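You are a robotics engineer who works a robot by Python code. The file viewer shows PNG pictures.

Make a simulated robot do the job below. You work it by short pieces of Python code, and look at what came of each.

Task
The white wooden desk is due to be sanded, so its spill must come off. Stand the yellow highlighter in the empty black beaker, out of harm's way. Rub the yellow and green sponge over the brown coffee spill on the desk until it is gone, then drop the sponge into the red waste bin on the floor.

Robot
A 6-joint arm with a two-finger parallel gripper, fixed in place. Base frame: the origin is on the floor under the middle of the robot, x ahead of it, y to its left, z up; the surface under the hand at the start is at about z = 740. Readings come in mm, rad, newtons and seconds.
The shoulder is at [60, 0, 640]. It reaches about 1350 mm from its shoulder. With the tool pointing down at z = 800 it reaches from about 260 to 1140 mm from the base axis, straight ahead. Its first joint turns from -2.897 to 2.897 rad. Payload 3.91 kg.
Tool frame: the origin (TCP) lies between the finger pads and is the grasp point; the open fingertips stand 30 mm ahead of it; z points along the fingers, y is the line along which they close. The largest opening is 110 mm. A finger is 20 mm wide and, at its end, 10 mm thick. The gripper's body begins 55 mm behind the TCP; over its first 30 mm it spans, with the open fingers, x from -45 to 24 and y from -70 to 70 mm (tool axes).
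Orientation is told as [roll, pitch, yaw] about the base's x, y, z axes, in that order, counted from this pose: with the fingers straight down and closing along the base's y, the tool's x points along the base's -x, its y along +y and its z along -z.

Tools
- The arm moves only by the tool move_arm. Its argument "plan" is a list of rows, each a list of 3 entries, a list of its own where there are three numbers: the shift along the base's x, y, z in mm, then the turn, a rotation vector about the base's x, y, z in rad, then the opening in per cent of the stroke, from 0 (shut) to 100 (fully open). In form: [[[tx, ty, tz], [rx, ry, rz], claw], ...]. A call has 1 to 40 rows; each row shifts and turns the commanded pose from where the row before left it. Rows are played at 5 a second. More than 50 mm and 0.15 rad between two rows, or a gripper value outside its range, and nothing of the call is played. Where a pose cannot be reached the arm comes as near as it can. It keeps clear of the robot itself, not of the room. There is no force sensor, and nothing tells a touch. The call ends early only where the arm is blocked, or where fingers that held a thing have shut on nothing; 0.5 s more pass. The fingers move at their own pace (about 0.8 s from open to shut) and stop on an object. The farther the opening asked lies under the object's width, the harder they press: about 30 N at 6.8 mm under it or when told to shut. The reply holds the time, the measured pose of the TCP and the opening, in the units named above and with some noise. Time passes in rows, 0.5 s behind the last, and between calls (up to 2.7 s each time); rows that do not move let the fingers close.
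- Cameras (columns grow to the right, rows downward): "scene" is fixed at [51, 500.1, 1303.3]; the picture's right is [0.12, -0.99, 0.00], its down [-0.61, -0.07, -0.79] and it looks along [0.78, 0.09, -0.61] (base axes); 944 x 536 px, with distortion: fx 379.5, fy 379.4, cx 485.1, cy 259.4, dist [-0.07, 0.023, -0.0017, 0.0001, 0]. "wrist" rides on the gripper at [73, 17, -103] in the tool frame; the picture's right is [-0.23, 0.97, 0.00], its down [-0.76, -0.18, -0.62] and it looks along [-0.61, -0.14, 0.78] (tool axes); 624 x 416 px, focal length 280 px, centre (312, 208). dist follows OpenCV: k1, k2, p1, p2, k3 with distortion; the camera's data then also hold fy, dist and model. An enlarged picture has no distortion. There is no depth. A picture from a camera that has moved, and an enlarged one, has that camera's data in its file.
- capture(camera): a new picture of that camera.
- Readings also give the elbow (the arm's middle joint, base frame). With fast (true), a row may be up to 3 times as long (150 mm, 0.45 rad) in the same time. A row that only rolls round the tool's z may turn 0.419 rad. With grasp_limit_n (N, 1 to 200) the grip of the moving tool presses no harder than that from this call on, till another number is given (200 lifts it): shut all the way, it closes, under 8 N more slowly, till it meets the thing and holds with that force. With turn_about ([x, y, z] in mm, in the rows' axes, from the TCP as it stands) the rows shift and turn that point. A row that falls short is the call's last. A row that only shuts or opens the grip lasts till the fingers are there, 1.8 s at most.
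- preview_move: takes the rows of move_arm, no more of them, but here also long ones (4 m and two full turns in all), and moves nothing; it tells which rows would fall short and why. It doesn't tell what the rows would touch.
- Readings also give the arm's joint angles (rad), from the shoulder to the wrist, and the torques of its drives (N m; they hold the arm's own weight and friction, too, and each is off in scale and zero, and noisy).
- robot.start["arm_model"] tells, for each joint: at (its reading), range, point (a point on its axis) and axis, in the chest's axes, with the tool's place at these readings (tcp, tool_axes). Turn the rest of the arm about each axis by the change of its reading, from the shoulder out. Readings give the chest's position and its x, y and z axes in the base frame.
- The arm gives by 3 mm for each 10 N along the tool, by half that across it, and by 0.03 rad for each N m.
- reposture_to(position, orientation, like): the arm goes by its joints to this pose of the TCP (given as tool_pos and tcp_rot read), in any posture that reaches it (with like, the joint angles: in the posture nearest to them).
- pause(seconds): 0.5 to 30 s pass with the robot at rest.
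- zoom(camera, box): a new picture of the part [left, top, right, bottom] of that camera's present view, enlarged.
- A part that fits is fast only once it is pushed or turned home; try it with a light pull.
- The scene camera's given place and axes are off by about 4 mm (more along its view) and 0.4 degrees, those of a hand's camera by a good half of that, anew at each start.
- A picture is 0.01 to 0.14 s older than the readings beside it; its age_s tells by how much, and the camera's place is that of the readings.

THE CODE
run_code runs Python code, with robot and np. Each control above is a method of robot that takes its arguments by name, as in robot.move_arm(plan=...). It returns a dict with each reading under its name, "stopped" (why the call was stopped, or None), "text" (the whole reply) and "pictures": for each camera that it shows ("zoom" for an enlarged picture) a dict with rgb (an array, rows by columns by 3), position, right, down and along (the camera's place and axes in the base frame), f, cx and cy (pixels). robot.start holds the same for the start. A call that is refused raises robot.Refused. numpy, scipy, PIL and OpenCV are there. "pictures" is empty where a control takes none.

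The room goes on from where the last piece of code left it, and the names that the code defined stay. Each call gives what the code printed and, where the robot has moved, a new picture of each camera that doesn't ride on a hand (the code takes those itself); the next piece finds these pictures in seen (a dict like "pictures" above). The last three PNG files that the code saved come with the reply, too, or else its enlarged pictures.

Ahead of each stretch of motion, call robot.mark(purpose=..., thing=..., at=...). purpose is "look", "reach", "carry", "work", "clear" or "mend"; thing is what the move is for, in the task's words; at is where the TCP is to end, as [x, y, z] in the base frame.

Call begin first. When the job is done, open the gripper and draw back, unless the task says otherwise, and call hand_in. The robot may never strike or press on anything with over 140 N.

Request:
begin()

```text
The code runs in /workdir/runs/start0.
time: 0.0
tool_pos: [744.7, 30.7, 1082.6]
tcp_rot: [0.0, -0.002, 0.0]
finger_gap: 109.7
joint angles: [-0.045, 0.15, 0.0, 1.375, 0.0, 1.609, 0.045]
joint torques: [2.24, -38.22, 2.41, -15.35, 0.05, -0.32, -0.43]
elbow: [195.8, 6.2, 1219.1]
chest position: [62.7, 0.7, 638.4]
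chest axes: [[1.0, 0.0, -0.0037], [0.0, 1.0, -0.0001], [0.0037, 0.0001, 1.0]]
at 0 s; pictures: scene
```

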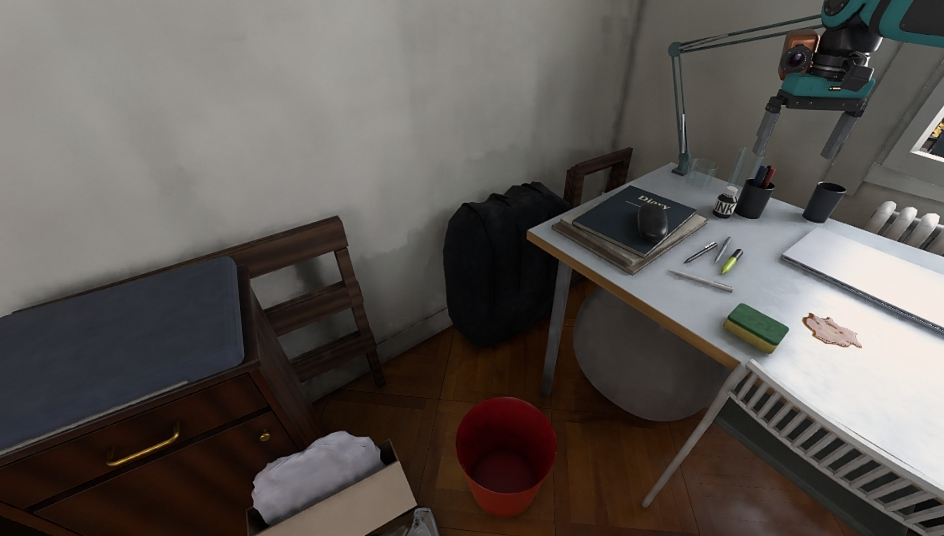

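```python
from PIL import Image
import cv2
print(robot.start.keys())
print(robot.start['arm_model'])
for k,v in robot.start['pictures'].items():
    print(k,{a:b for a,b in v.items() if a!='rgb'})
w0=robot.capture(camera='wrist')
print(w0['text'])
W0=w0['pictures']['wrist']
print({a:b for a,b in W0.items() if a!='rgb'})
def save(p,name,s=1):
    im=Image.fromarray(np.asarray(p['rgb']).astype('uint8'))
    if s!=1: im=im.resize((int(im.width*s),int(im.height*s)),Image.LANCZOS)
    im.save(name)
save(W0,'w0.png',2)
z1=robot.zoom(camera='scene',box=[660,130,900,310])['pictures']['zoom']
z2=robot.zoom(camera='scene',box=[690,260,900,400])['pictures']['zoom']
save(z1,'z1.png');save(z2,'z2.png')
print({a:b for a,b in z1.items() if a!='rgb'},z1['rgb'].shape)
```

```text
dict_keys(['stopped', 'text', 'time', 'tool_pos', 'tcp_rot', 'finger_gap', 'joint angles', 'joint torques', 'elbow', 'chest position', 'chest axes', 'pictures', 'arm_model'])
{'at': [-0.0452, 0.15062, 0.0, 1.37602, 0.00052, 1.60954, 0.04555], 'range': [[-2.86234, 2.86234], [-1.46608, 2.05949], [0.0, 0.0], [0.03491, 2.56563], [-2.86234, 2.86234], [-2.00713, 2.00713], [-3.00197, 3.00197]], 'point': [[-1.8, -0.1, -149.3], [-2.4, -0.1, 0.7], [23.6, 1.1, 176.7], [130.0, 5.9, 580.4], [302.5, 13.7, 635.0], [673.8, 30.5, 652.8], [674.4, 30.6, 582.8]], 'axis': [[0.0037, 0.0001, -1.0], [-0.0452, 0.999, 0.0], [0.0, 0.0, 0.0], [-0.0452, 0.999, 0.0], [0.9978, 0.0452, 0.0479], [-0.0452, 0.999, 0.0005], [0.0091, 0.0009, -1.0]], 'slides': [False, False, False, False, False, False, False], 'tcp': [675.6, 30.7, 447.8], 'tool_axes': [[-1.0, 0.0002, -0.0091], [0.0002, 1.0, 0.0009], [0.0091, 0.0009, -1.0]]}
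scene {'position': array([  51. ,  500.1, 1303.3]), 'right': array([ 0.1174, -0.9931,  0.    ]), 'down': array([-0.6105, -0.0722, -0.7887]), 'along': array([ 0.7832,  0.0926, -0.6148]), 'f': 379.5, 'cx': 485.1, 'cy': 259.4, 'fy': 379.4, 'dist': array([-0.07  ,  0.023 , -0.0017,  0.0001,  0.    ]), 'model': 'radial', 'age_s': 0.031}
wrist {'position': array([ 670. ,   46.6, 1182.9]), 'right': array([2.272e-01, 9.739e-01, 8.000e-04]), 'down': array([ 0.7613, -0.1781,  0.6235]), 'along': array([ 0.6074, -0.141 , -0.7818]), 'f': 280.5, 'cx': 312.0, 'cy': 208.0, 'age_s': 0.023}
taken
{'position': array([ 670. ,   46.6, 1182.9]), 'right': array([2.272e-01, 9.739e-01, 8.000e-04]), 'down': array([ 0.7613, -0.1781,  0.6235]), 'along': array([ 0.6074, -0.141 , -0.7818]), 'f': 280.5, 'cx': 312.0, 'cy': 208.0, 'age_s': 0.023}
{'position': array([  51. ,  500.1, 1303.3]), 'right': array([ 0.1174, -0.9931,  0.    ]), 'down': array([-0.6105, -0.0722, -0.7887]), 'along': array([ 0.7832,  0.0926, -0.6148]), 'f': 1071.1, 'cx': -396.6, 'cy': 382.3, 'age_s': 0.031} (536, 944, 3)
at 0 s; pictures: w0.png, z1.png, z2.png
```

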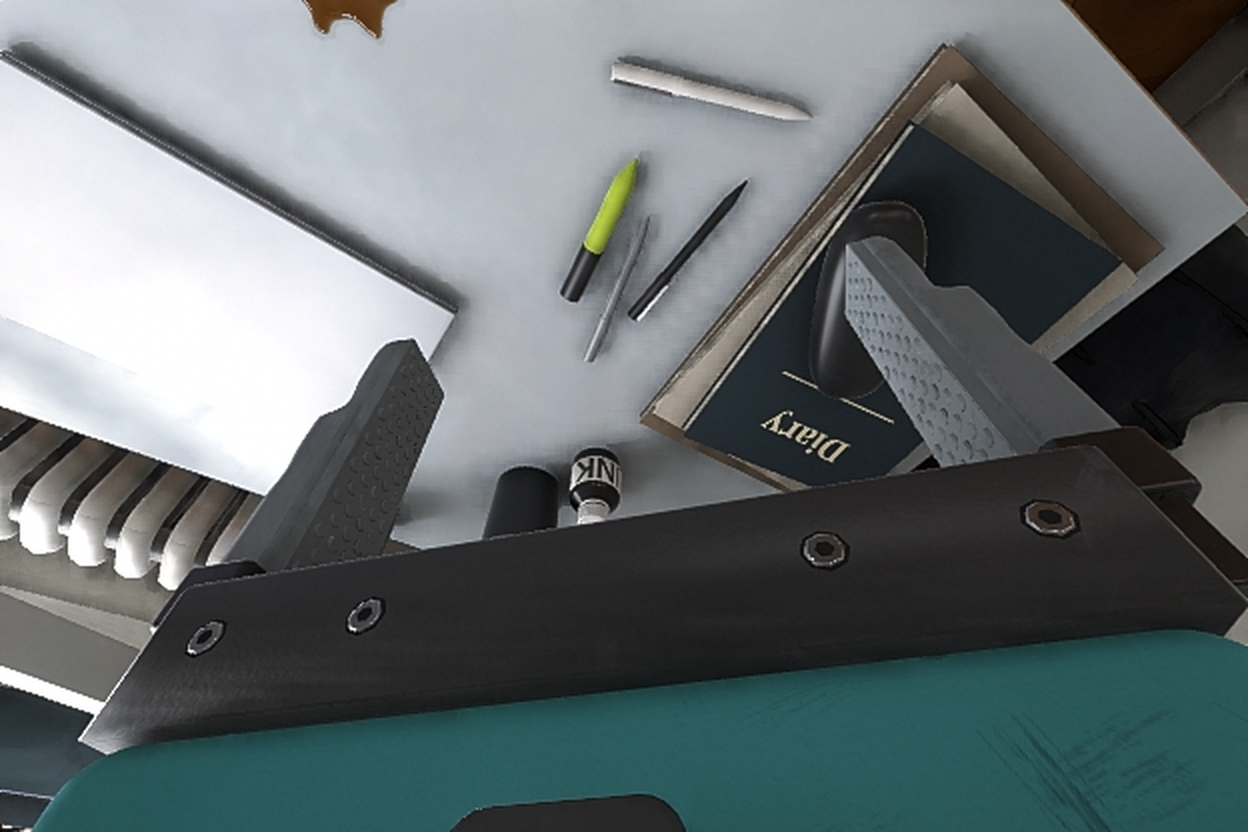

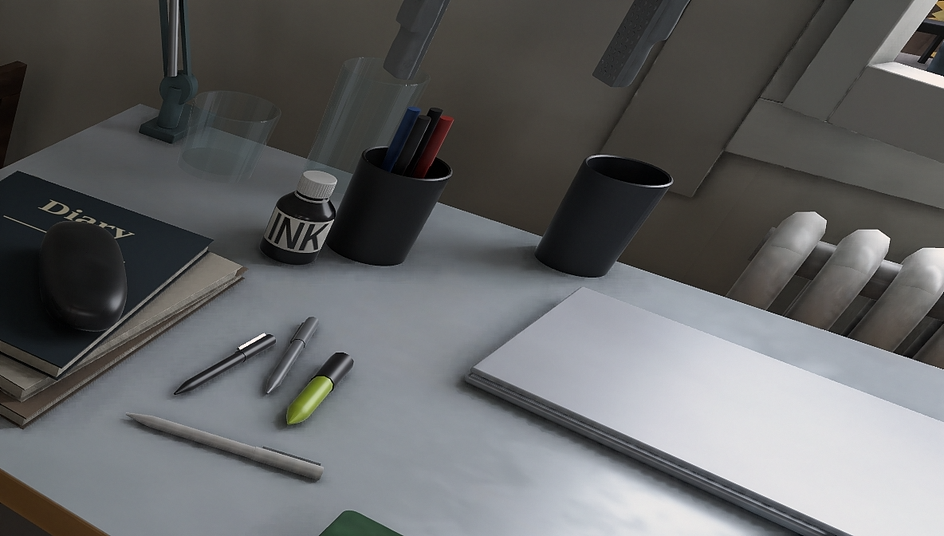

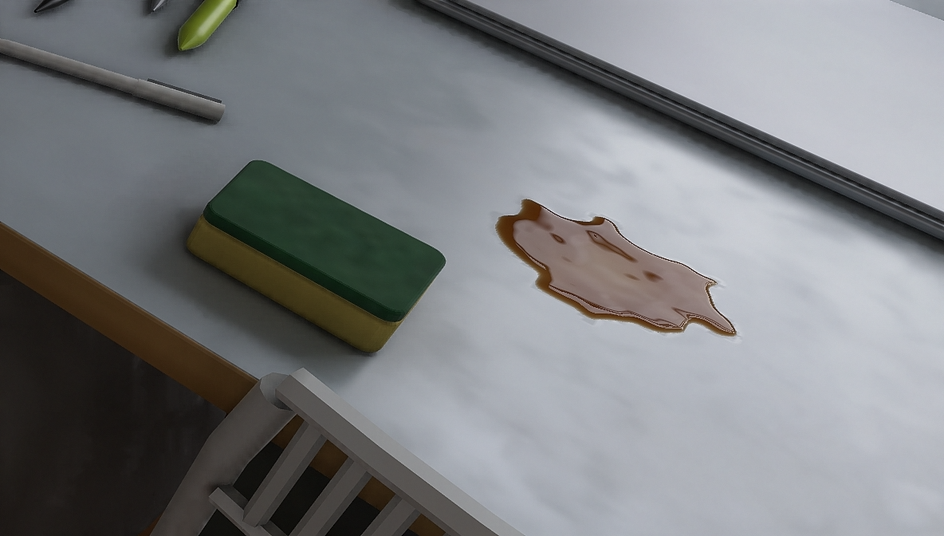

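```python
S0=robot.start['pictures']['scene']
def ray(p,u,v):
    f=p['f'];fy=p.get('fy',f)
    if 'dist' in p and p['dist'] is not None:
        K=np.array([[f,0,p['cx']],[0,fy,p['cy']],[0,0,1.]])
        x,y=cv2.undistortPoints(np.array([[[u,v]]],float),K,np.array(p['dist'],float))[0,0]
    else: x=(u-p['cx'])/f;y=(v-p['cy'])/fy
    d=np.array(p['along'])+x*np.array(p['right'])+y*np.array(p['down'])
    return np.array(p['position'],float),d/np.linalg.norm(d)
def onz(p,u,v,z):
    o,d=ray(p,u,v);return o+d*(z-o[2])/d[2]
def tri(*obs):
    A=np.zeros((3,3));b=np.zeros(3);rs=[]
    for p,u,v in obs:
        o,d=ray(p,u,v);M=np.eye(3)-np.outer(d,d);A+=M;b+=M@o;rs.append((o,M))
    X=np.linalg.solve(A,b)
    return X.round(1),[round(float(np.linalg.norm(M@(X-o))),1) for o,M in rs]
def proj(p,X):
    d=np.array(X,float)-p['position'];z=d@p['along'];x=d@p['right']/z;y=d@p['down']/z
    if 'dist' in p and p['dist'] is not None:
        k1,k2,p1,p2,k3=p['dist'];r2=x*x+y*y;s=1+k1*r2+k2*r2*r2+k3*r2**3
        x,y=x*s+2*p1*x*y+p2*(r2+2*x*x),y*s+p1*(r2+2*y*y)+2*p2*x*y
    return np.array([p['cx']+p['f']*x,p['cy']+p.get('fy',p['f'])*y])
def zoom(cam,box,name=None):
    z=robot.zoom(camera=cam,box=box)['pictures']['zoom']
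    if name: save(z,name)
    return z
np.set_printoptions(suppress=True,precision=3)
za=zoom('scene',[660,220,780,300],'za.png')
zb=zoom('wrist',[260,20,420,190],'zb.png')
zc=zoom('scene',[770,165,880,240],'zc.png')
print(zb['rgb'].shape)
```

```text
(416, 624, 3)
at 0 s; pictures: za.png, zb.png, zc.png
```

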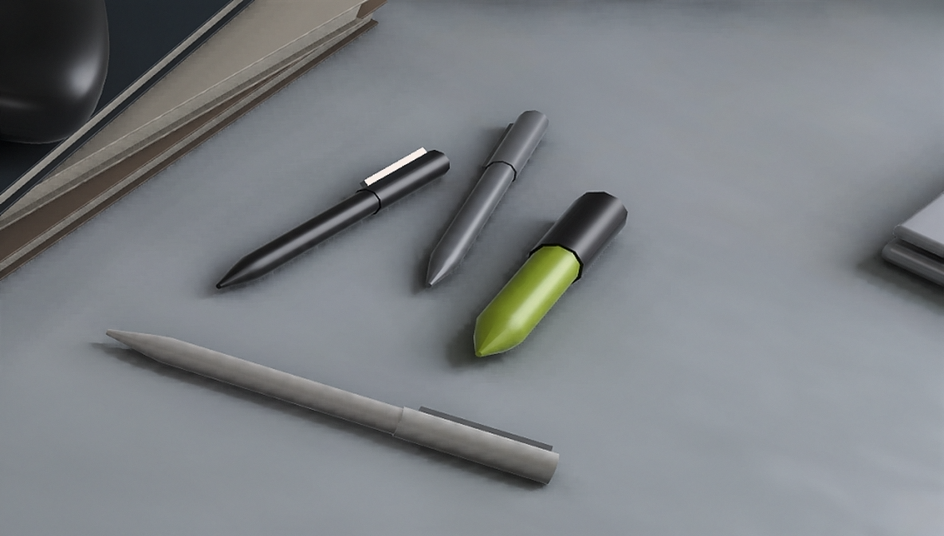

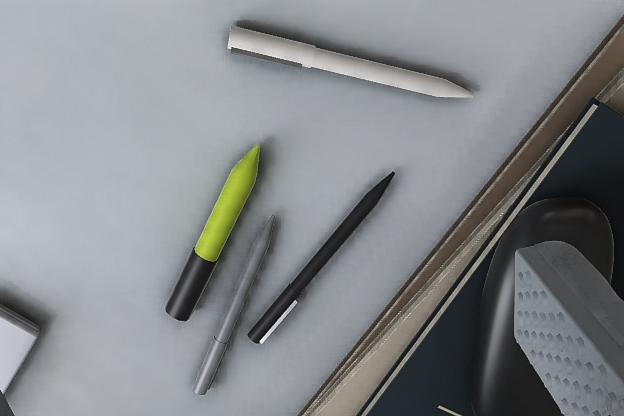

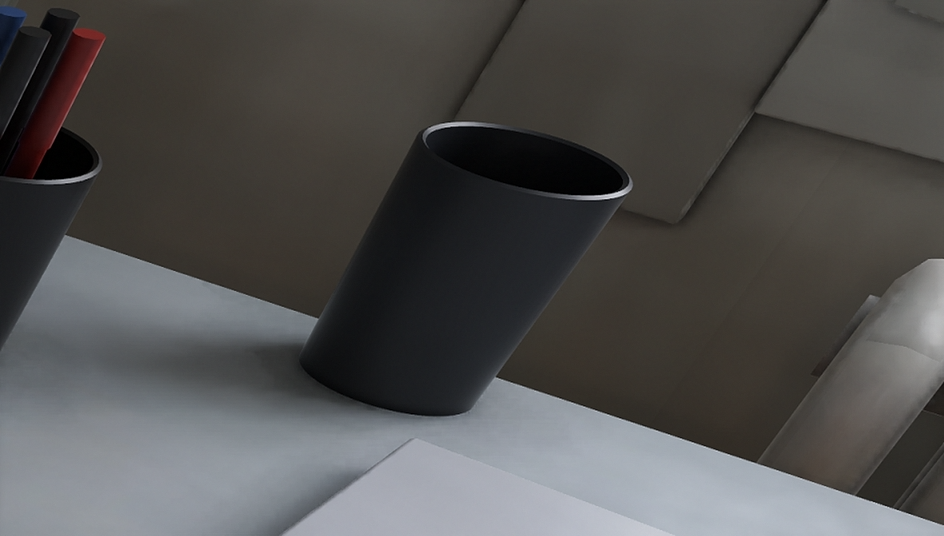

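```python
print('white tip',tri((za,107,333),(zb,473,95)))
print('black tip',tri((za,218,286),(zb,394,172)))
print('grey tip',tri((za,430,285),(zb,273,214)))
print('hl tip',tri((za,478,354),(zb,259,144)))
print('hl end',tri((za,607,208),(zb,177,313)))
print('grey end',tri((za,535,120),(zb,200,391)))
print('white end',tri((za,552,468),(zb,230,39)))
print('laptop corner',tri((za,894,228),(zb,39,331)))
for z in (740,):
  print('hl wrist',onz(zb,259,144,z+10),onz(zb,177,313,z+10),onz(zb,206,255,z+10))
  print('hl scene',onz(za,478,354,z+10),onz(za,607,208,z+10))
  print('grey wrist',onz(zb,273,214,z+5),onz(zb,200,391,z+5))
  print('hl width',onz(zb,194,250,z+10),onz(zb,217,261,z+10))
  print('beaker base', [onz(zc,u,v,z) for u,v in [(300,362),(330,391),(380,409),(430,416),(470,410)]])
  print('spill',[onz(z2,u,v,z) for u,v in [(497,222),(527,199),(603,217),(716,282),(736,334),(670,332),(590,316),(538,285)]])
  print('sponge bot',[onz(z2,u,v,z) for u,v in [(186,248),(372,354)]])
  for h in (30,35,40):
    print('sponge top',h,[onz(z2,u,v,z+h) for u,v in [(203,208),(255,157),(448,255),(398,316)]])
print('spill wrist',onz(W0,323/2,33/2,740),onz(W0,378/2,38/2,740))
```

```text
white tip (array([778.3, 154.8, 741.6]), [3.1, 3.1])
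black tip (array([811. , 106.8, 741.4]), [2.8, 2.8])
grey tip (array([819.5,  29.3, 741.8]), [2.4, 2.4])
hl tip (array([775.9,  29.6, 744.9]), [2.3, 2.3])
hl end (array([869. , -49.4, 747.6]), [2.8, 2.8])
grey end (array([937.9, -52.1, 741.4]), [2.9, 2.9])
white end (array([720. ,  25.4, 741.8]), [2.4, 2.4])
laptop corner (array([ 858.7, -144.9,  753.1]), [1.6, 1.6])
hl wrist [776.136  31.608 750.   ] [869.73  -46.662 750.   ] [834.393 -16.46  750.   ]
hl scene [767.474  32.353 750.   ] [863.213 -48.85  750.   ]
grey wrist [819.995  31.216 745.   ] [937.798 -49.23  745.   ]
hl width [829.387 -23.165 750.   ] [839.956 -10.499 750.   ]
beaker base [array([1087.064, -324.442,  740.   ]), array([1063.813, -323.783,  740.   ]), array([1051.277, -336.134,  740.   ]), array([1047.933, -353.232,  740.   ]), array([1054.775, -372.227,  740.   ])]
spill [array([644.68, -93.51, 740.  ]), array([ 665.368, -120.157,  740.   ]), array([ 655.609, -154.156,  740.   ]), array([ 612.504, -184.52 ,  740.   ]), array([ 576.687, -171.153,  740.   ]), array([ 574.107, -138.587,  740.   ]), array([ 580.351, -104.361,  740.   ]), array([599.255, -89.763, 740.   ])]
sponge bot [array([604.504,  84.897, 740.   ]), array([541.683,  19.201, 740.   ])]
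sponge top 30 [array([605.465,  87.262, 770.   ]), array([649.125,  43.582, 770.   ]), array([585.794, -24.208, 770.   ]), array([541.142,  21.028, 770.   ])]
sponge top 35 [array([600.266,  91.133, 775.   ]), array([643.517,  47.862, 775.   ]), array([580.78 , -19.293, 775.   ]), array([536.546,  25.519, 775.   ])]
sponge top 40 [array([595.068,  95.003, 780.   ]), array([637.909,  52.142, 780.   ]), array([575.766, -14.377, 780.   ]), array([531.951,  30.011, 780.   ])]
spill wrist [ 657.442 -152.116  740.   ] [ 668.088 -118.458  740.   ]
at 0 s; pictures: none, as the robot has not moved
```

```python
zd=zoom('scene',[730,70,890,175],'zd.png')
ze=zoom('scene',[640,0,944,200],'ze.png')
zf=zoom('scene',[430,330,944,536],'zf.png')
for s in (1,-1):
    for dx in (-10,10):
        for dy in (0,10):
            print(s,dx,dy,proj(zd,[744.7+dx,30.7+s*(54.85+dy),1052.6]),2*proj(W0,[744.7+dx,30.7+s*(54.85+dy),1052.6]))
```

```text
1 -10 0 [220.192 420.811] [841.201 255.059]
1 -10 10 [190.631 419.554] [884.174 245.927]
1 10 0 [194.399 400.019] [840.596 326.068]
1 10 10 [165.566 398.819] [879.998 318.378]
-1 -10 0 [550.092 434.844] [422.425 344.047]
-1 -10 10 [580.686 436.146] [388.474 351.262]
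-1 10 0 [516.03  413.395] [453.032 401.71 ]
-1 10 10 [545.845 414.635] [421.323 407.899]
at 0 s; pictures: zd.png, ze.png, zf.png
```

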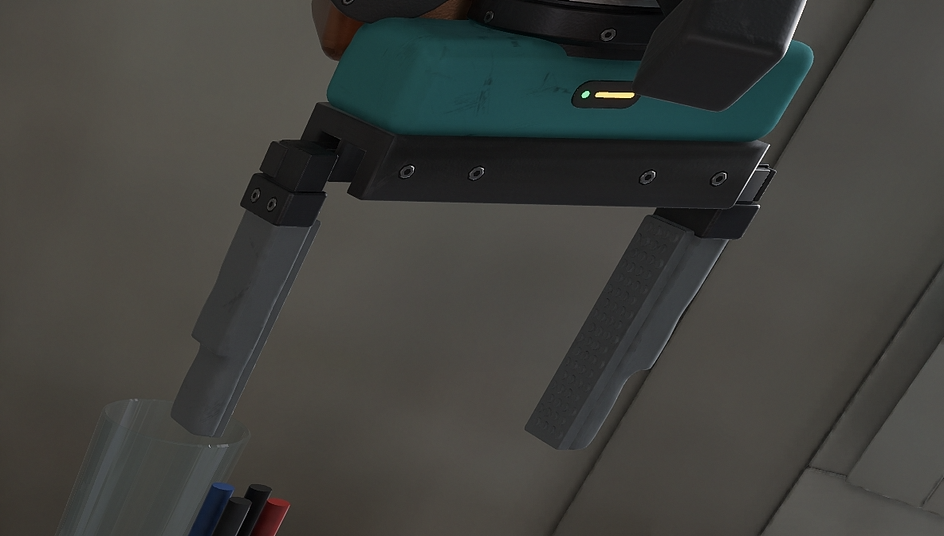

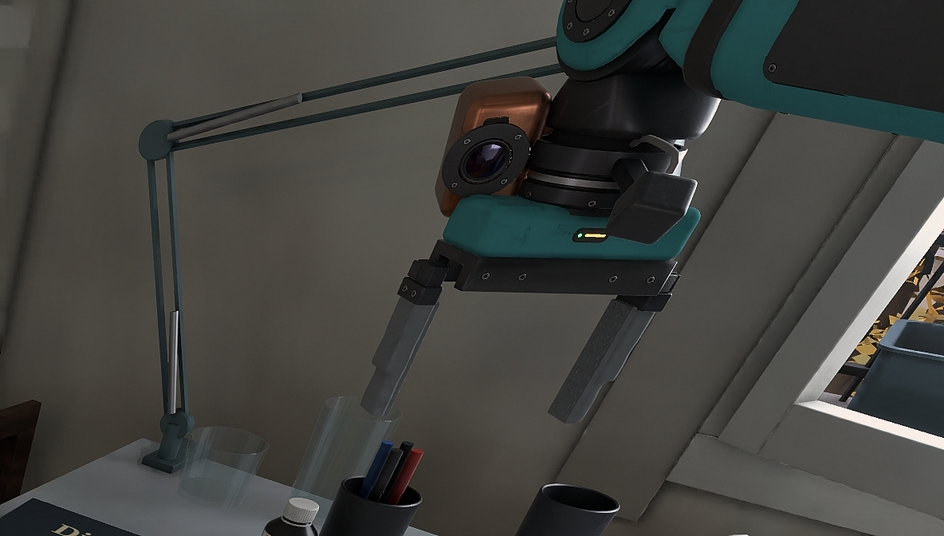

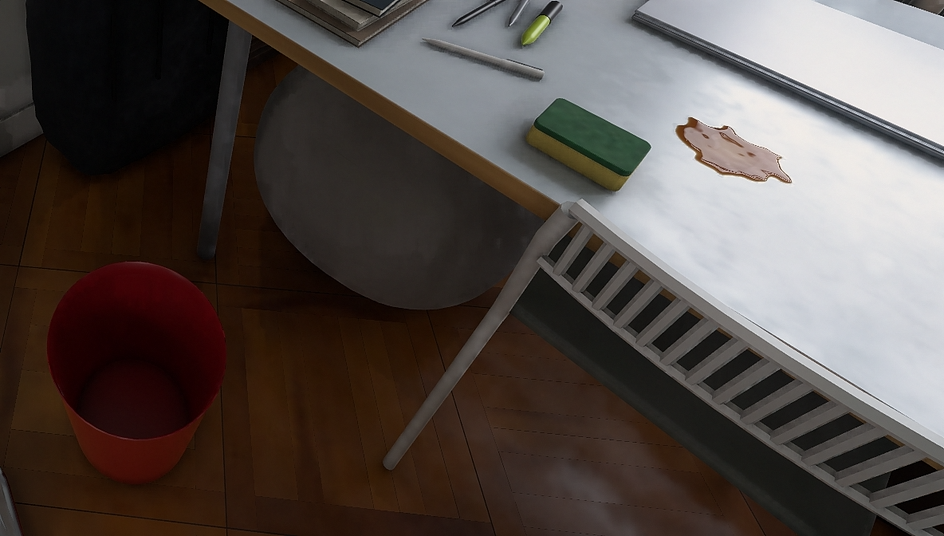

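```python
from scipy.optimize import least_squares
from scipy.spatial.transform import Rotation as Rot
print('ink',onz(z1,290,250,738),'penbeaker',onz(z1,367,248,738),'lampbase',onz(z1,163,132,738),'glass',onz(z1,215,165,738),onz(z1,340,170,738))
print('desk corners',onz(S0,527,232,738),onz(S0,672,163,738),onz(S0,740,359,738),onz(S0,944,263,738))
print('laptop',onz(S0,782,256,753),onz(S0,821,226,753),onz(S0,944,327,753))
print('chair foot',onz(zf,389,467,0))
for z in (740,760,780,800,820): print('chair top',z,onz(zf,568,207,z),onz(zf,944,428,z))
def circ(P):
    P=np.array(P)[:,:2];A=np.c_[2*P,np.ones(len(P))];s=np.linalg.lstsq(A,(P**2).sum(1),rcond=None)[0]
    r=np.sqrt(s[2]+s[0]**2+s[1]**2);return s[:2],r,np.std(np.linalg.norm(P-s[:2],axis=1))
rim=[(420,136),(435,124),(470,121),(520,128),(570,142),(610,161),(632,184),(615,197),(580,200),(530,193),(480,178),(440,159)]
base=[(300,362),(310,377),(330,391),(380,409),(430,416),(460,414),(470,410)]
print('base',circ([onz(zc,u,v,738) for u,v in base]))
for z in (825,830,835,840,845): print(z,circ([onz(zc,u,v,z) for u,v in rim]))
binrim=[(135,262),(180,275),(215,310),(227,355),(212,405),(175,434),(135,440),(95,430),(60,392),(47,345),(62,297),(95,271)]
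print('bin base',circ([onz(zf,u,v,0) for u,v in [(88,460),(105,477),(135,485),(165,475),(183,455)]]))
for z in (220,250,280,310,340): print(z,circ([onz(zf,u,v,z) for u,v in binrim]))
zg=zoom('wrist',[170,100,470,240],'zg.png');save(zg,'zg.png',2)
zh=zoom('scene',[430,385,580,530],'zh.png')
```

```text
ink [1071.356  -84.54   738.   ] penbeaker [1084.765 -164.289  738.   ] lampbase [1347.339  -37.471  738.   ] glass [1261.781  -71.443  738.   ] [1265.438 -210.17   738.   ]
desk corners [902.57  488.008 738.   ] [1426.459  -32.619  738.   ] [526.926  79.99  738.   ] [ 887.772 -563.52   738.   ]
laptop [ 850.085 -144.51   753.   ] [1009.854 -329.268  753.   ] [ 637.831 -354.801  753.   ]
chair foot [528.811  56.492   0.   ]
chair top 740 [516.398  76.024 740.   ] [ 334.974 -123.444  740.   ]
chair top 760 [499.874  91.081 760.   ] [ 324.892 -101.305  760.   ]
chair top 780 [483.35  106.138 780.   ] [314.809 -79.166 780.   ]
chair top 800 [466.826 121.195 800.   ] [304.727 -57.027 800.   ]
chair top 820 [450.302 136.252 820.   ] [294.644 -34.888 820.   ]
base (array([1080.018, -354.357]), np.float64(29.55945504087882), np.float64(0.5662934508936405))
825 (array([1110.568, -379.082]), np.float64(34.423564866934136), np.float64(0.43872246620563377))
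830 (array([1099.491, -369.891]), np.float64(34.06371158585591), np.float64(0.43413619748092525))
835 (array([1088.415, -360.7  ]), np.float64(33.70385830480098), np.float64(0.42954992875620435))
840 (array([1077.339, -351.51 ]), np.float64(33.344005023741296), np.float64(0.4249636600314738))
845 (array([1066.262, -342.319]), np.float64(32.98415174267141), np.float64(0.4203773913067663))
bin base (array([554.441, 500.05 ]), np.float64(104.07529923242915), np.float64(0.5126237727690782))
220 (array([583.949, 501.905]), np.float64(145.7510850225305), np.float64(1.1605961951461468))
250 (array([569.19 , 501.855]), np.float64(141.71477693550543), np.float64(1.1284556192628579))
280 (array([554.431, 501.805]), np.float64(137.67846884847563), np.float64(1.0963150433795765))
310 (array([539.672, 501.755]), np.float64(133.64216076145007), np.float64(1.0641744674962517))
340 (array([524.913, 501.705]), np.float64(129.60585267442445), np.float64(1.032033891612977))
at 0 s; pictures: zg.png, zh.png
```

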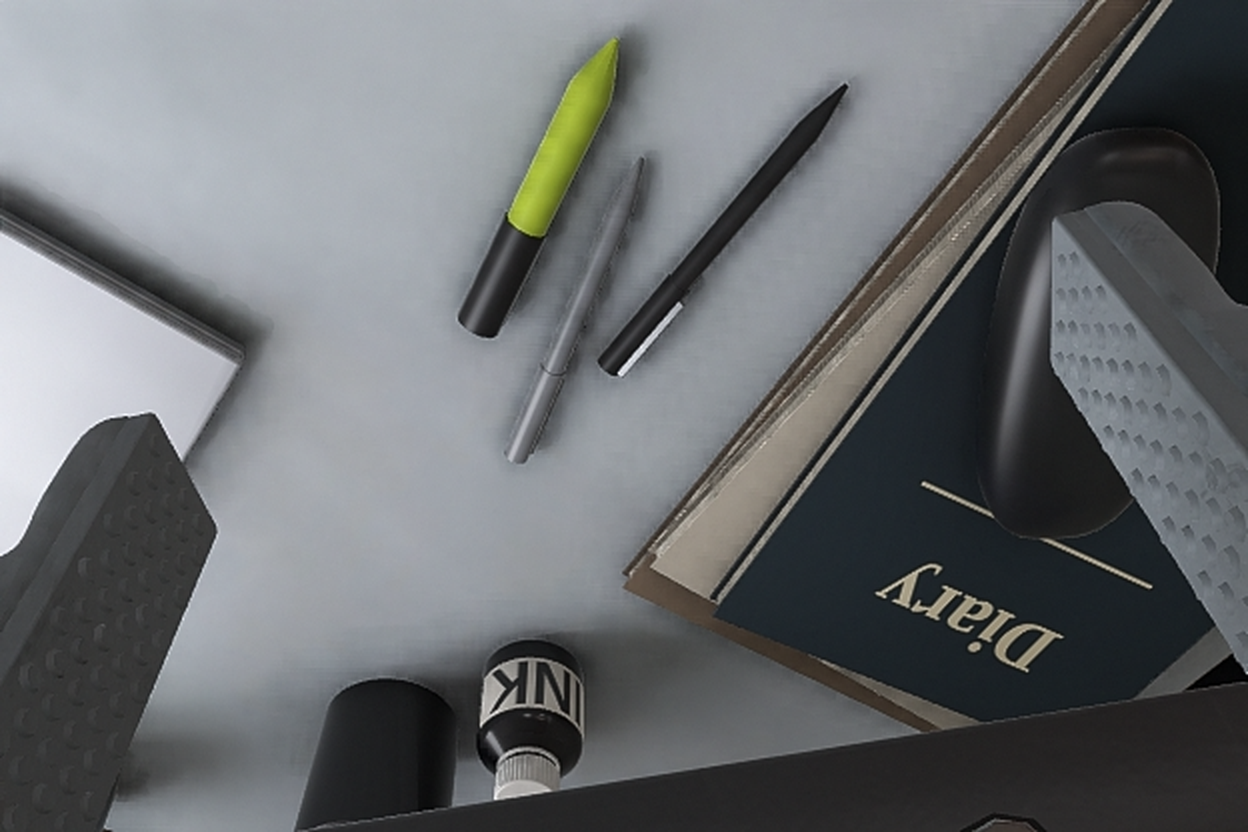

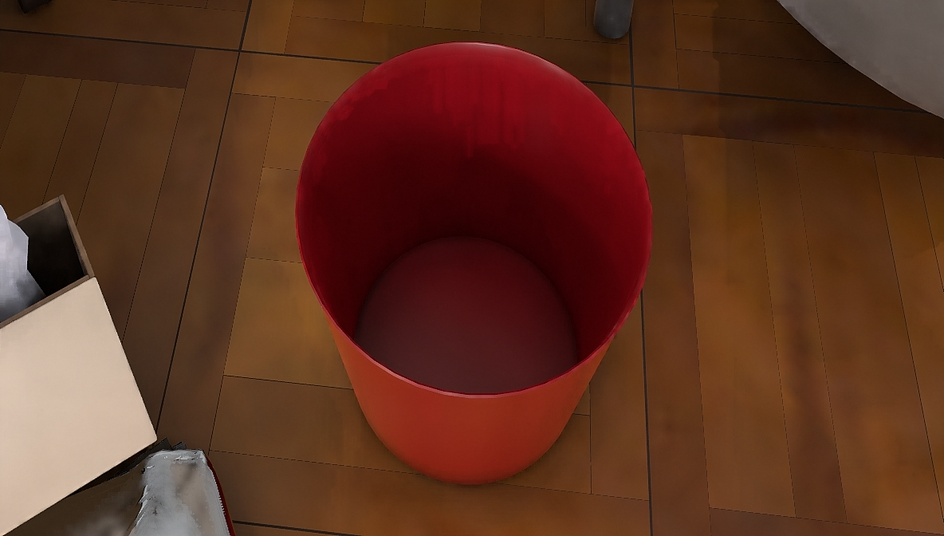

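```python
from scipy.spatial.transform import Slerp
from scipy.interpolate import PchipInterpolator, CubicSpline
R0=np.diag([-1.,1,-1])
def ori(r,p,y): return Rot.from_euler('xyz',[r,p,y],degrees=True)
def axes(o): return o.as_matrix()@R0
cmd={'p':np.array(robot.start['tool_pos'],float),'o':Rot.from_euler('xyz',robot.start['tcp_rot']),'g':100.}
def path(wps,vmax=40,wmax=0.12,nmin=2,ease=True,start=None):
    """wps: list of (pos, ori, grip); smooth path through them"""
    st=start or cmd
    P=[st['p']]+[np.array(w[0],float) for w in wps];O=[st['o']]+[w[1] for w in wps];G=[st['g']]+[w[2] for w in wps]
    d=[max(np.linalg.norm(P[i+1]-P[i])/vmax,(O[i+1]*O[i].inv()).magnitude()/wmax,1e-3) for i in range(len(wps))]
    s=np.r_[0,np.cumsum(d)]
    fp=PchipInterpolator(s,np.array(P));fo=Slerp(s,Rot.concatenate(O))
    n=max(nmin,int(np.ceil(s[-1]))+(2 if ease else 0))
    while True:
        w=np.ones(n)
        if ease and n>=3:
            for i,k in enumerate((0.35,0.7)):
                w[i]=min(w[i],k);w[-1-i]=min(w[-1-i],k)
        ss=np.clip(np.r_[0,np.cumsum(w)]/w.sum()*s[-1],0,s[-1])
        pp=fp(ss);oo=fo(ss);gg=np.interp(ss,s,G)
        rows=[[(pp[i+1]-pp[i]).tolist(),(oo[i+1]*oo[i].inv()).as_rotvec().tolist(),float(gg[i+1])] for i in range(n)]
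        if max(np.linalg.norm(r[0]) for r in rows)<min(49,vmax*1.25) and max(np.linalg.norm(r[1]) for r in rows)<0.148: break
        n+=1
    return rows,{'p':P[-1],'o':O[-1],'g':G[-1]}
log=[]
def show(r):
    print('stopped',r['stopped'],'t',r['time'],'pos',r['tool_pos'],'rot',np.degrees(r['tcp_rot']).round(2),'gap',r['finger_gap'],'\n q',r['joint angles'],'tau',r['joint torques'])
def go(wps,kw={},**k):
    global cmd
    rows,e=path(wps,**k)
    r=robot.move_arm(plan=rows,**kw);cmd=e;log.append(r);print(len(rows),'rows; cmd',cmd['p']);show(r);return r
t=np.array([np.cos(np.radians(-40)),np.sin(np.radians(-40)),0]);nn=np.array([-t[1],t[0],0])
og=ori(0,20,-40);A=axes(og)
gp=np.array([870,-47,746.])-21*t
tip=gp.copy();tip[2]=743
tcp_g=tip-30*A[:,2]
pre=tcp_g+np.array([0,0,55])
print(tcp_g,pre)
rows,e=path([(pre,og,28)])
print(robot.preview_move(plan=rows)['text'])
orl=ori(0,-60,-25)
rows2,e2=path([([1060,-345,990],orl,28),([1060,-345,870],orl,28)],start=e)
print(len(rows),len(rows2),robot.preview_move(plan=rows+rows2)['text'])
```

```text
[861.773 -40.097 771.191] [861.773 -40.097 826.191]
every row is in reach
10 21 every row is in reach
at 0 s; pictures: scene
```

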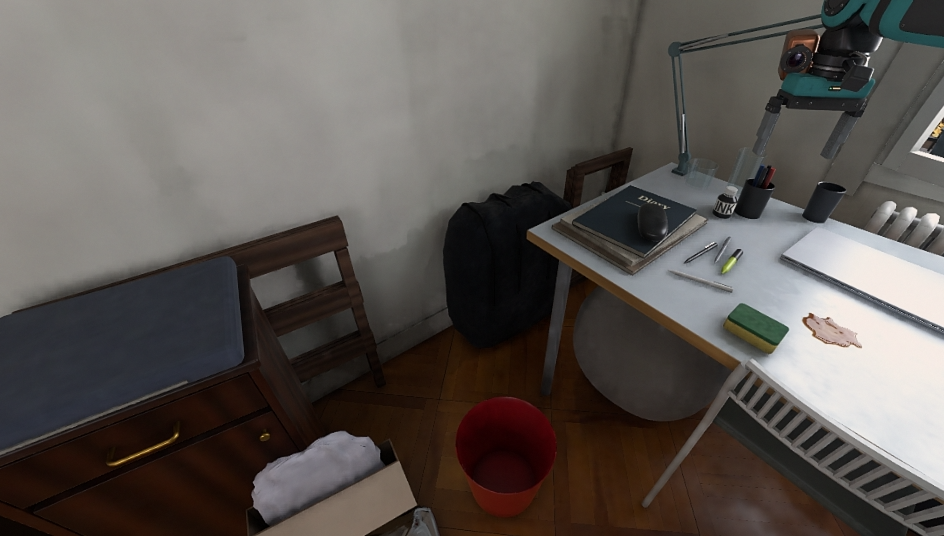

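```python
robot.mark(purpose='reach',thing='yellow highlighter',at=tcp_g.round(1).tolist())
r1=go([(pre,og,28)])
c=robot.capture(camera='wrist');W1=c['pictures']['wrist'];save(W1,'w1.png',2)
print({a:b for a,b in W1.items() if a!='rgb'})
zi=zoom('scene',[670,195,810,295],'zi.png')
zj=zoom('wrist',[190,0,430,240]);save(zj,'zj.png',2)
```

```text
10 rows; cmd [861.773 -40.097 826.191]
stopped None t 3.3 pos [859.0, -40.0, 825.8] rot [ -0.06  20.05 -40.11] gap 30.4 
 q [0.099, 0.483, 0.0, 1.393, 0.195, 1.555, 0.569] tau [1.32, -57.81, 2.27, -15.87, 0.12, 0.14, -0.49]
{'position': array([843.8,  -5.2, 946.1]), 'right': array([ 0.789,  0.609, -0.079]), 'down': array([ 0.598, -0.733,  0.324]), 'along': array([ 0.14 , -0.303, -0.943]), 'f': 280.5, 'cx': 312.0, 'cy': 208.0, 'age_s': 0.041}
at 3 s; pictures: scene, w1.png, zi.png, zj.png
```

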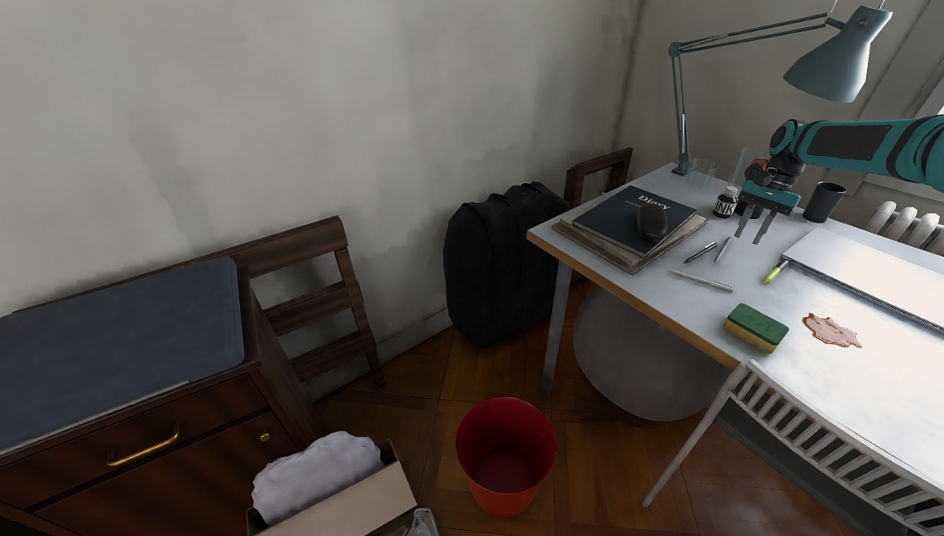

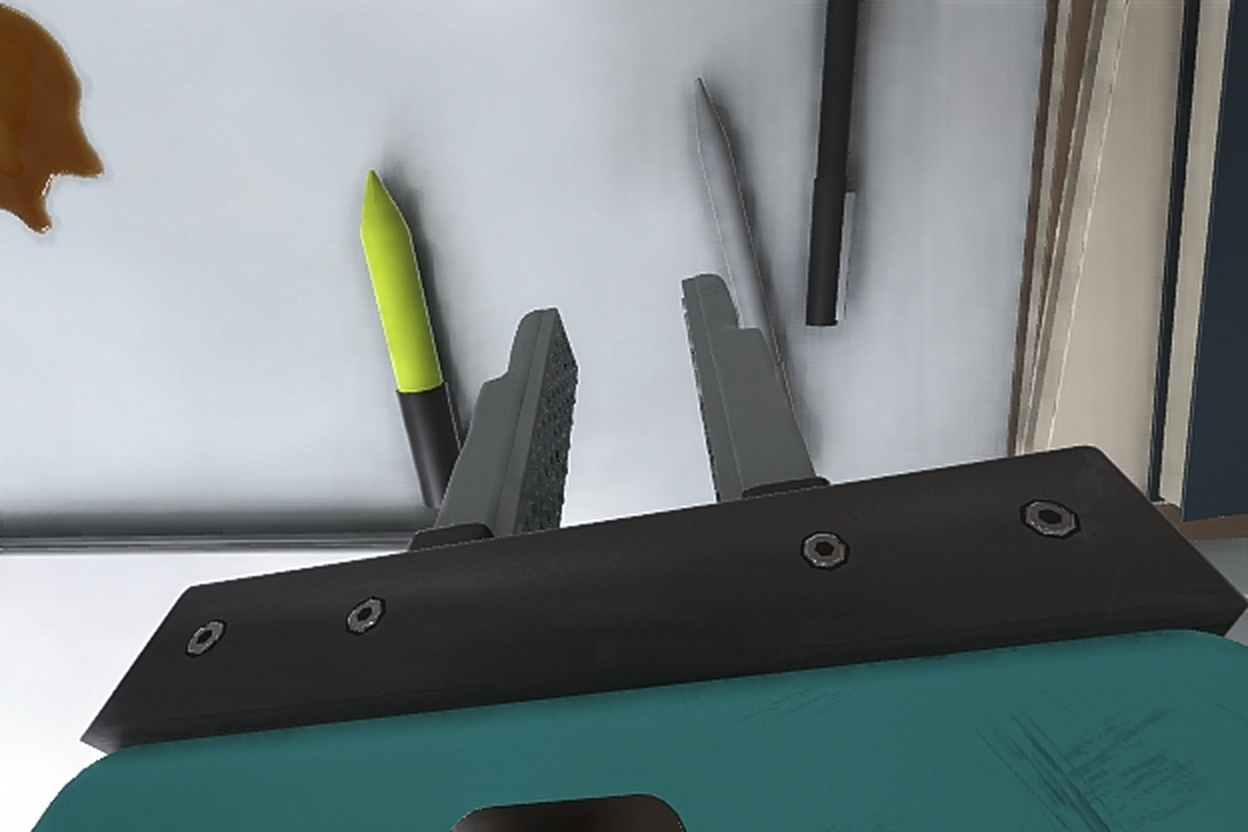

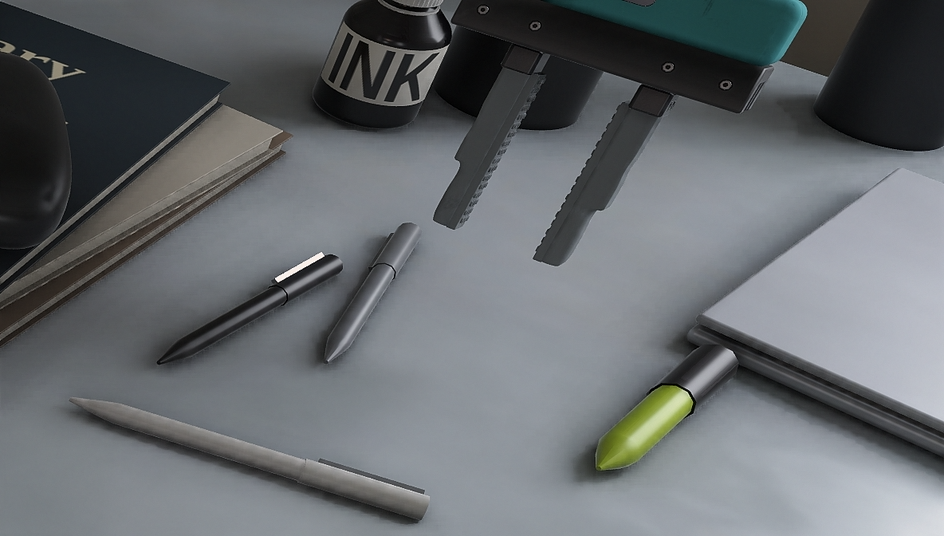

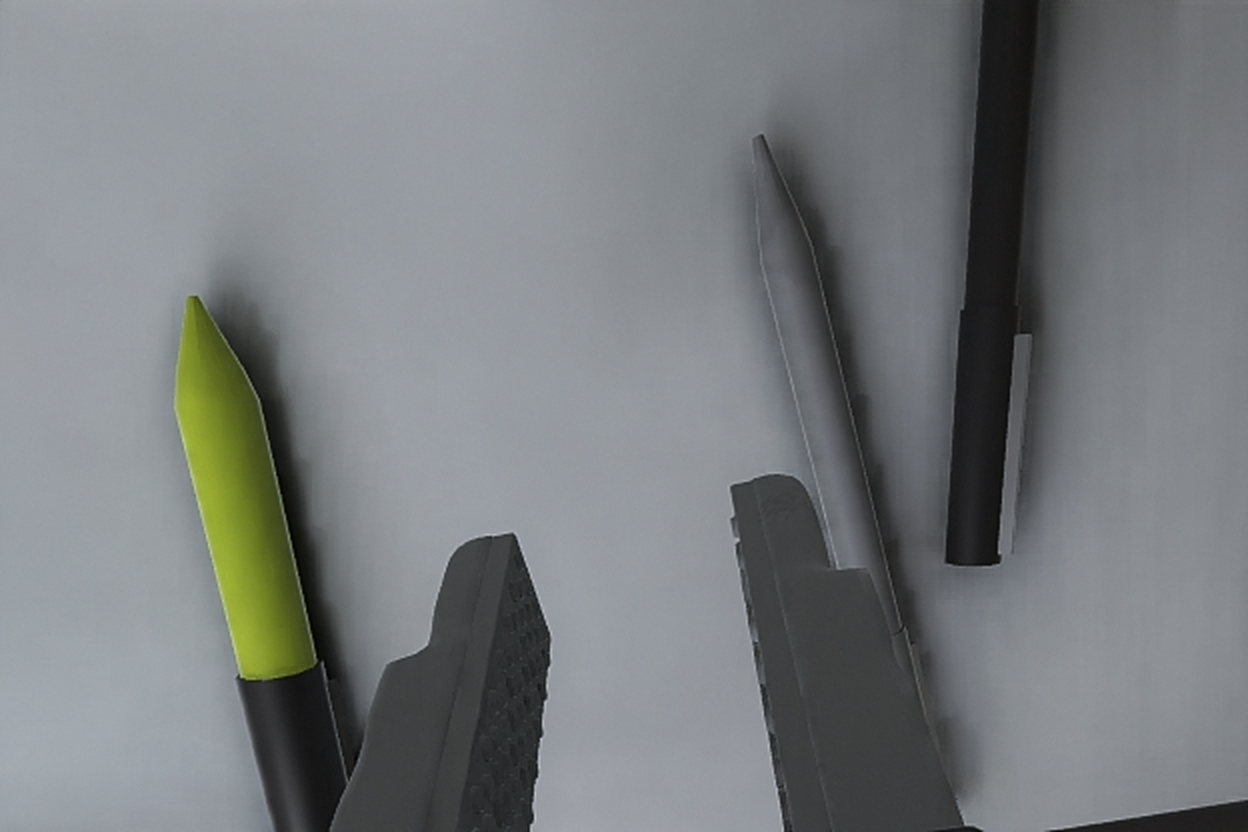

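```python
c=robot.capture(camera='wrist');W2=c['pictures']['wrist'];save(W2,'w2.png',2)
print(c.keys(),{a:b for a,b in W2.items() if a!='rgb'})
zk=zoom('scene',[670,195,810,295],'zk.png')
zl=zoom('wrist',[130,70,310,290]);save(zl,'zl.png',2)
print({a:b for a,b in zl.items() if a!='rgb'})
h=lambda u,v:((u+.5)/2-.5,(v+.5)/2-.5)
print('grey tip',tri((zb,273,214),(zj,*h(758,136))),tri((zi,326,361),(zj,*h(758,136))))
print('hl tip',tri((zi,599,468),(zj,*h(193,297))))
print('spill',tri((W0,*h(323,33)),(W1,*h(42,233))),tri((W0,*h(378,38)),(W1,*h(102,174))))
```

```text
dict_keys(['stopped', 'text', 'taken', 'pictures']) {'position': array([843.8,  -5.2, 946.1]), 'right': array([ 0.789,  0.609, -0.079]), 'down': array([ 0.598, -0.733,  0.324]), 'along': array([ 0.14 , -0.303, -0.943]), 'f': 280.5, 'cx': 312.0, 'cy': 208.0, 'age_s': 0.041}
{'position': array([843.8,  -5.2, 946.1]), 'right': array([ 0.789,  0.609, -0.079]), 'down': array([ 0.598, -0.733,  0.324]), 'along': array([ 0.14 , -0.303, -0.943]), 'f': 530.4, 'cx': 486.0, 'cy': 260.9, 'age_s': 0.041}
grey tip (array([822.1,  32.4, 740.9]), [1.5, 1.5]) (array([820.8,  30.6, 741.5]), [3.7, 3.7])
hl tip (array([750.6, -56.8, 743.9]), [2.2, 2.2])
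spill (array([ 657.2, -152.8,  739.9]), [0.5, 0.5]) (array([ 667.7, -119.3,  737.9]), [0.1, 0.1])
at 3 s; pictures: w2.png, zk.png, zl.png
```

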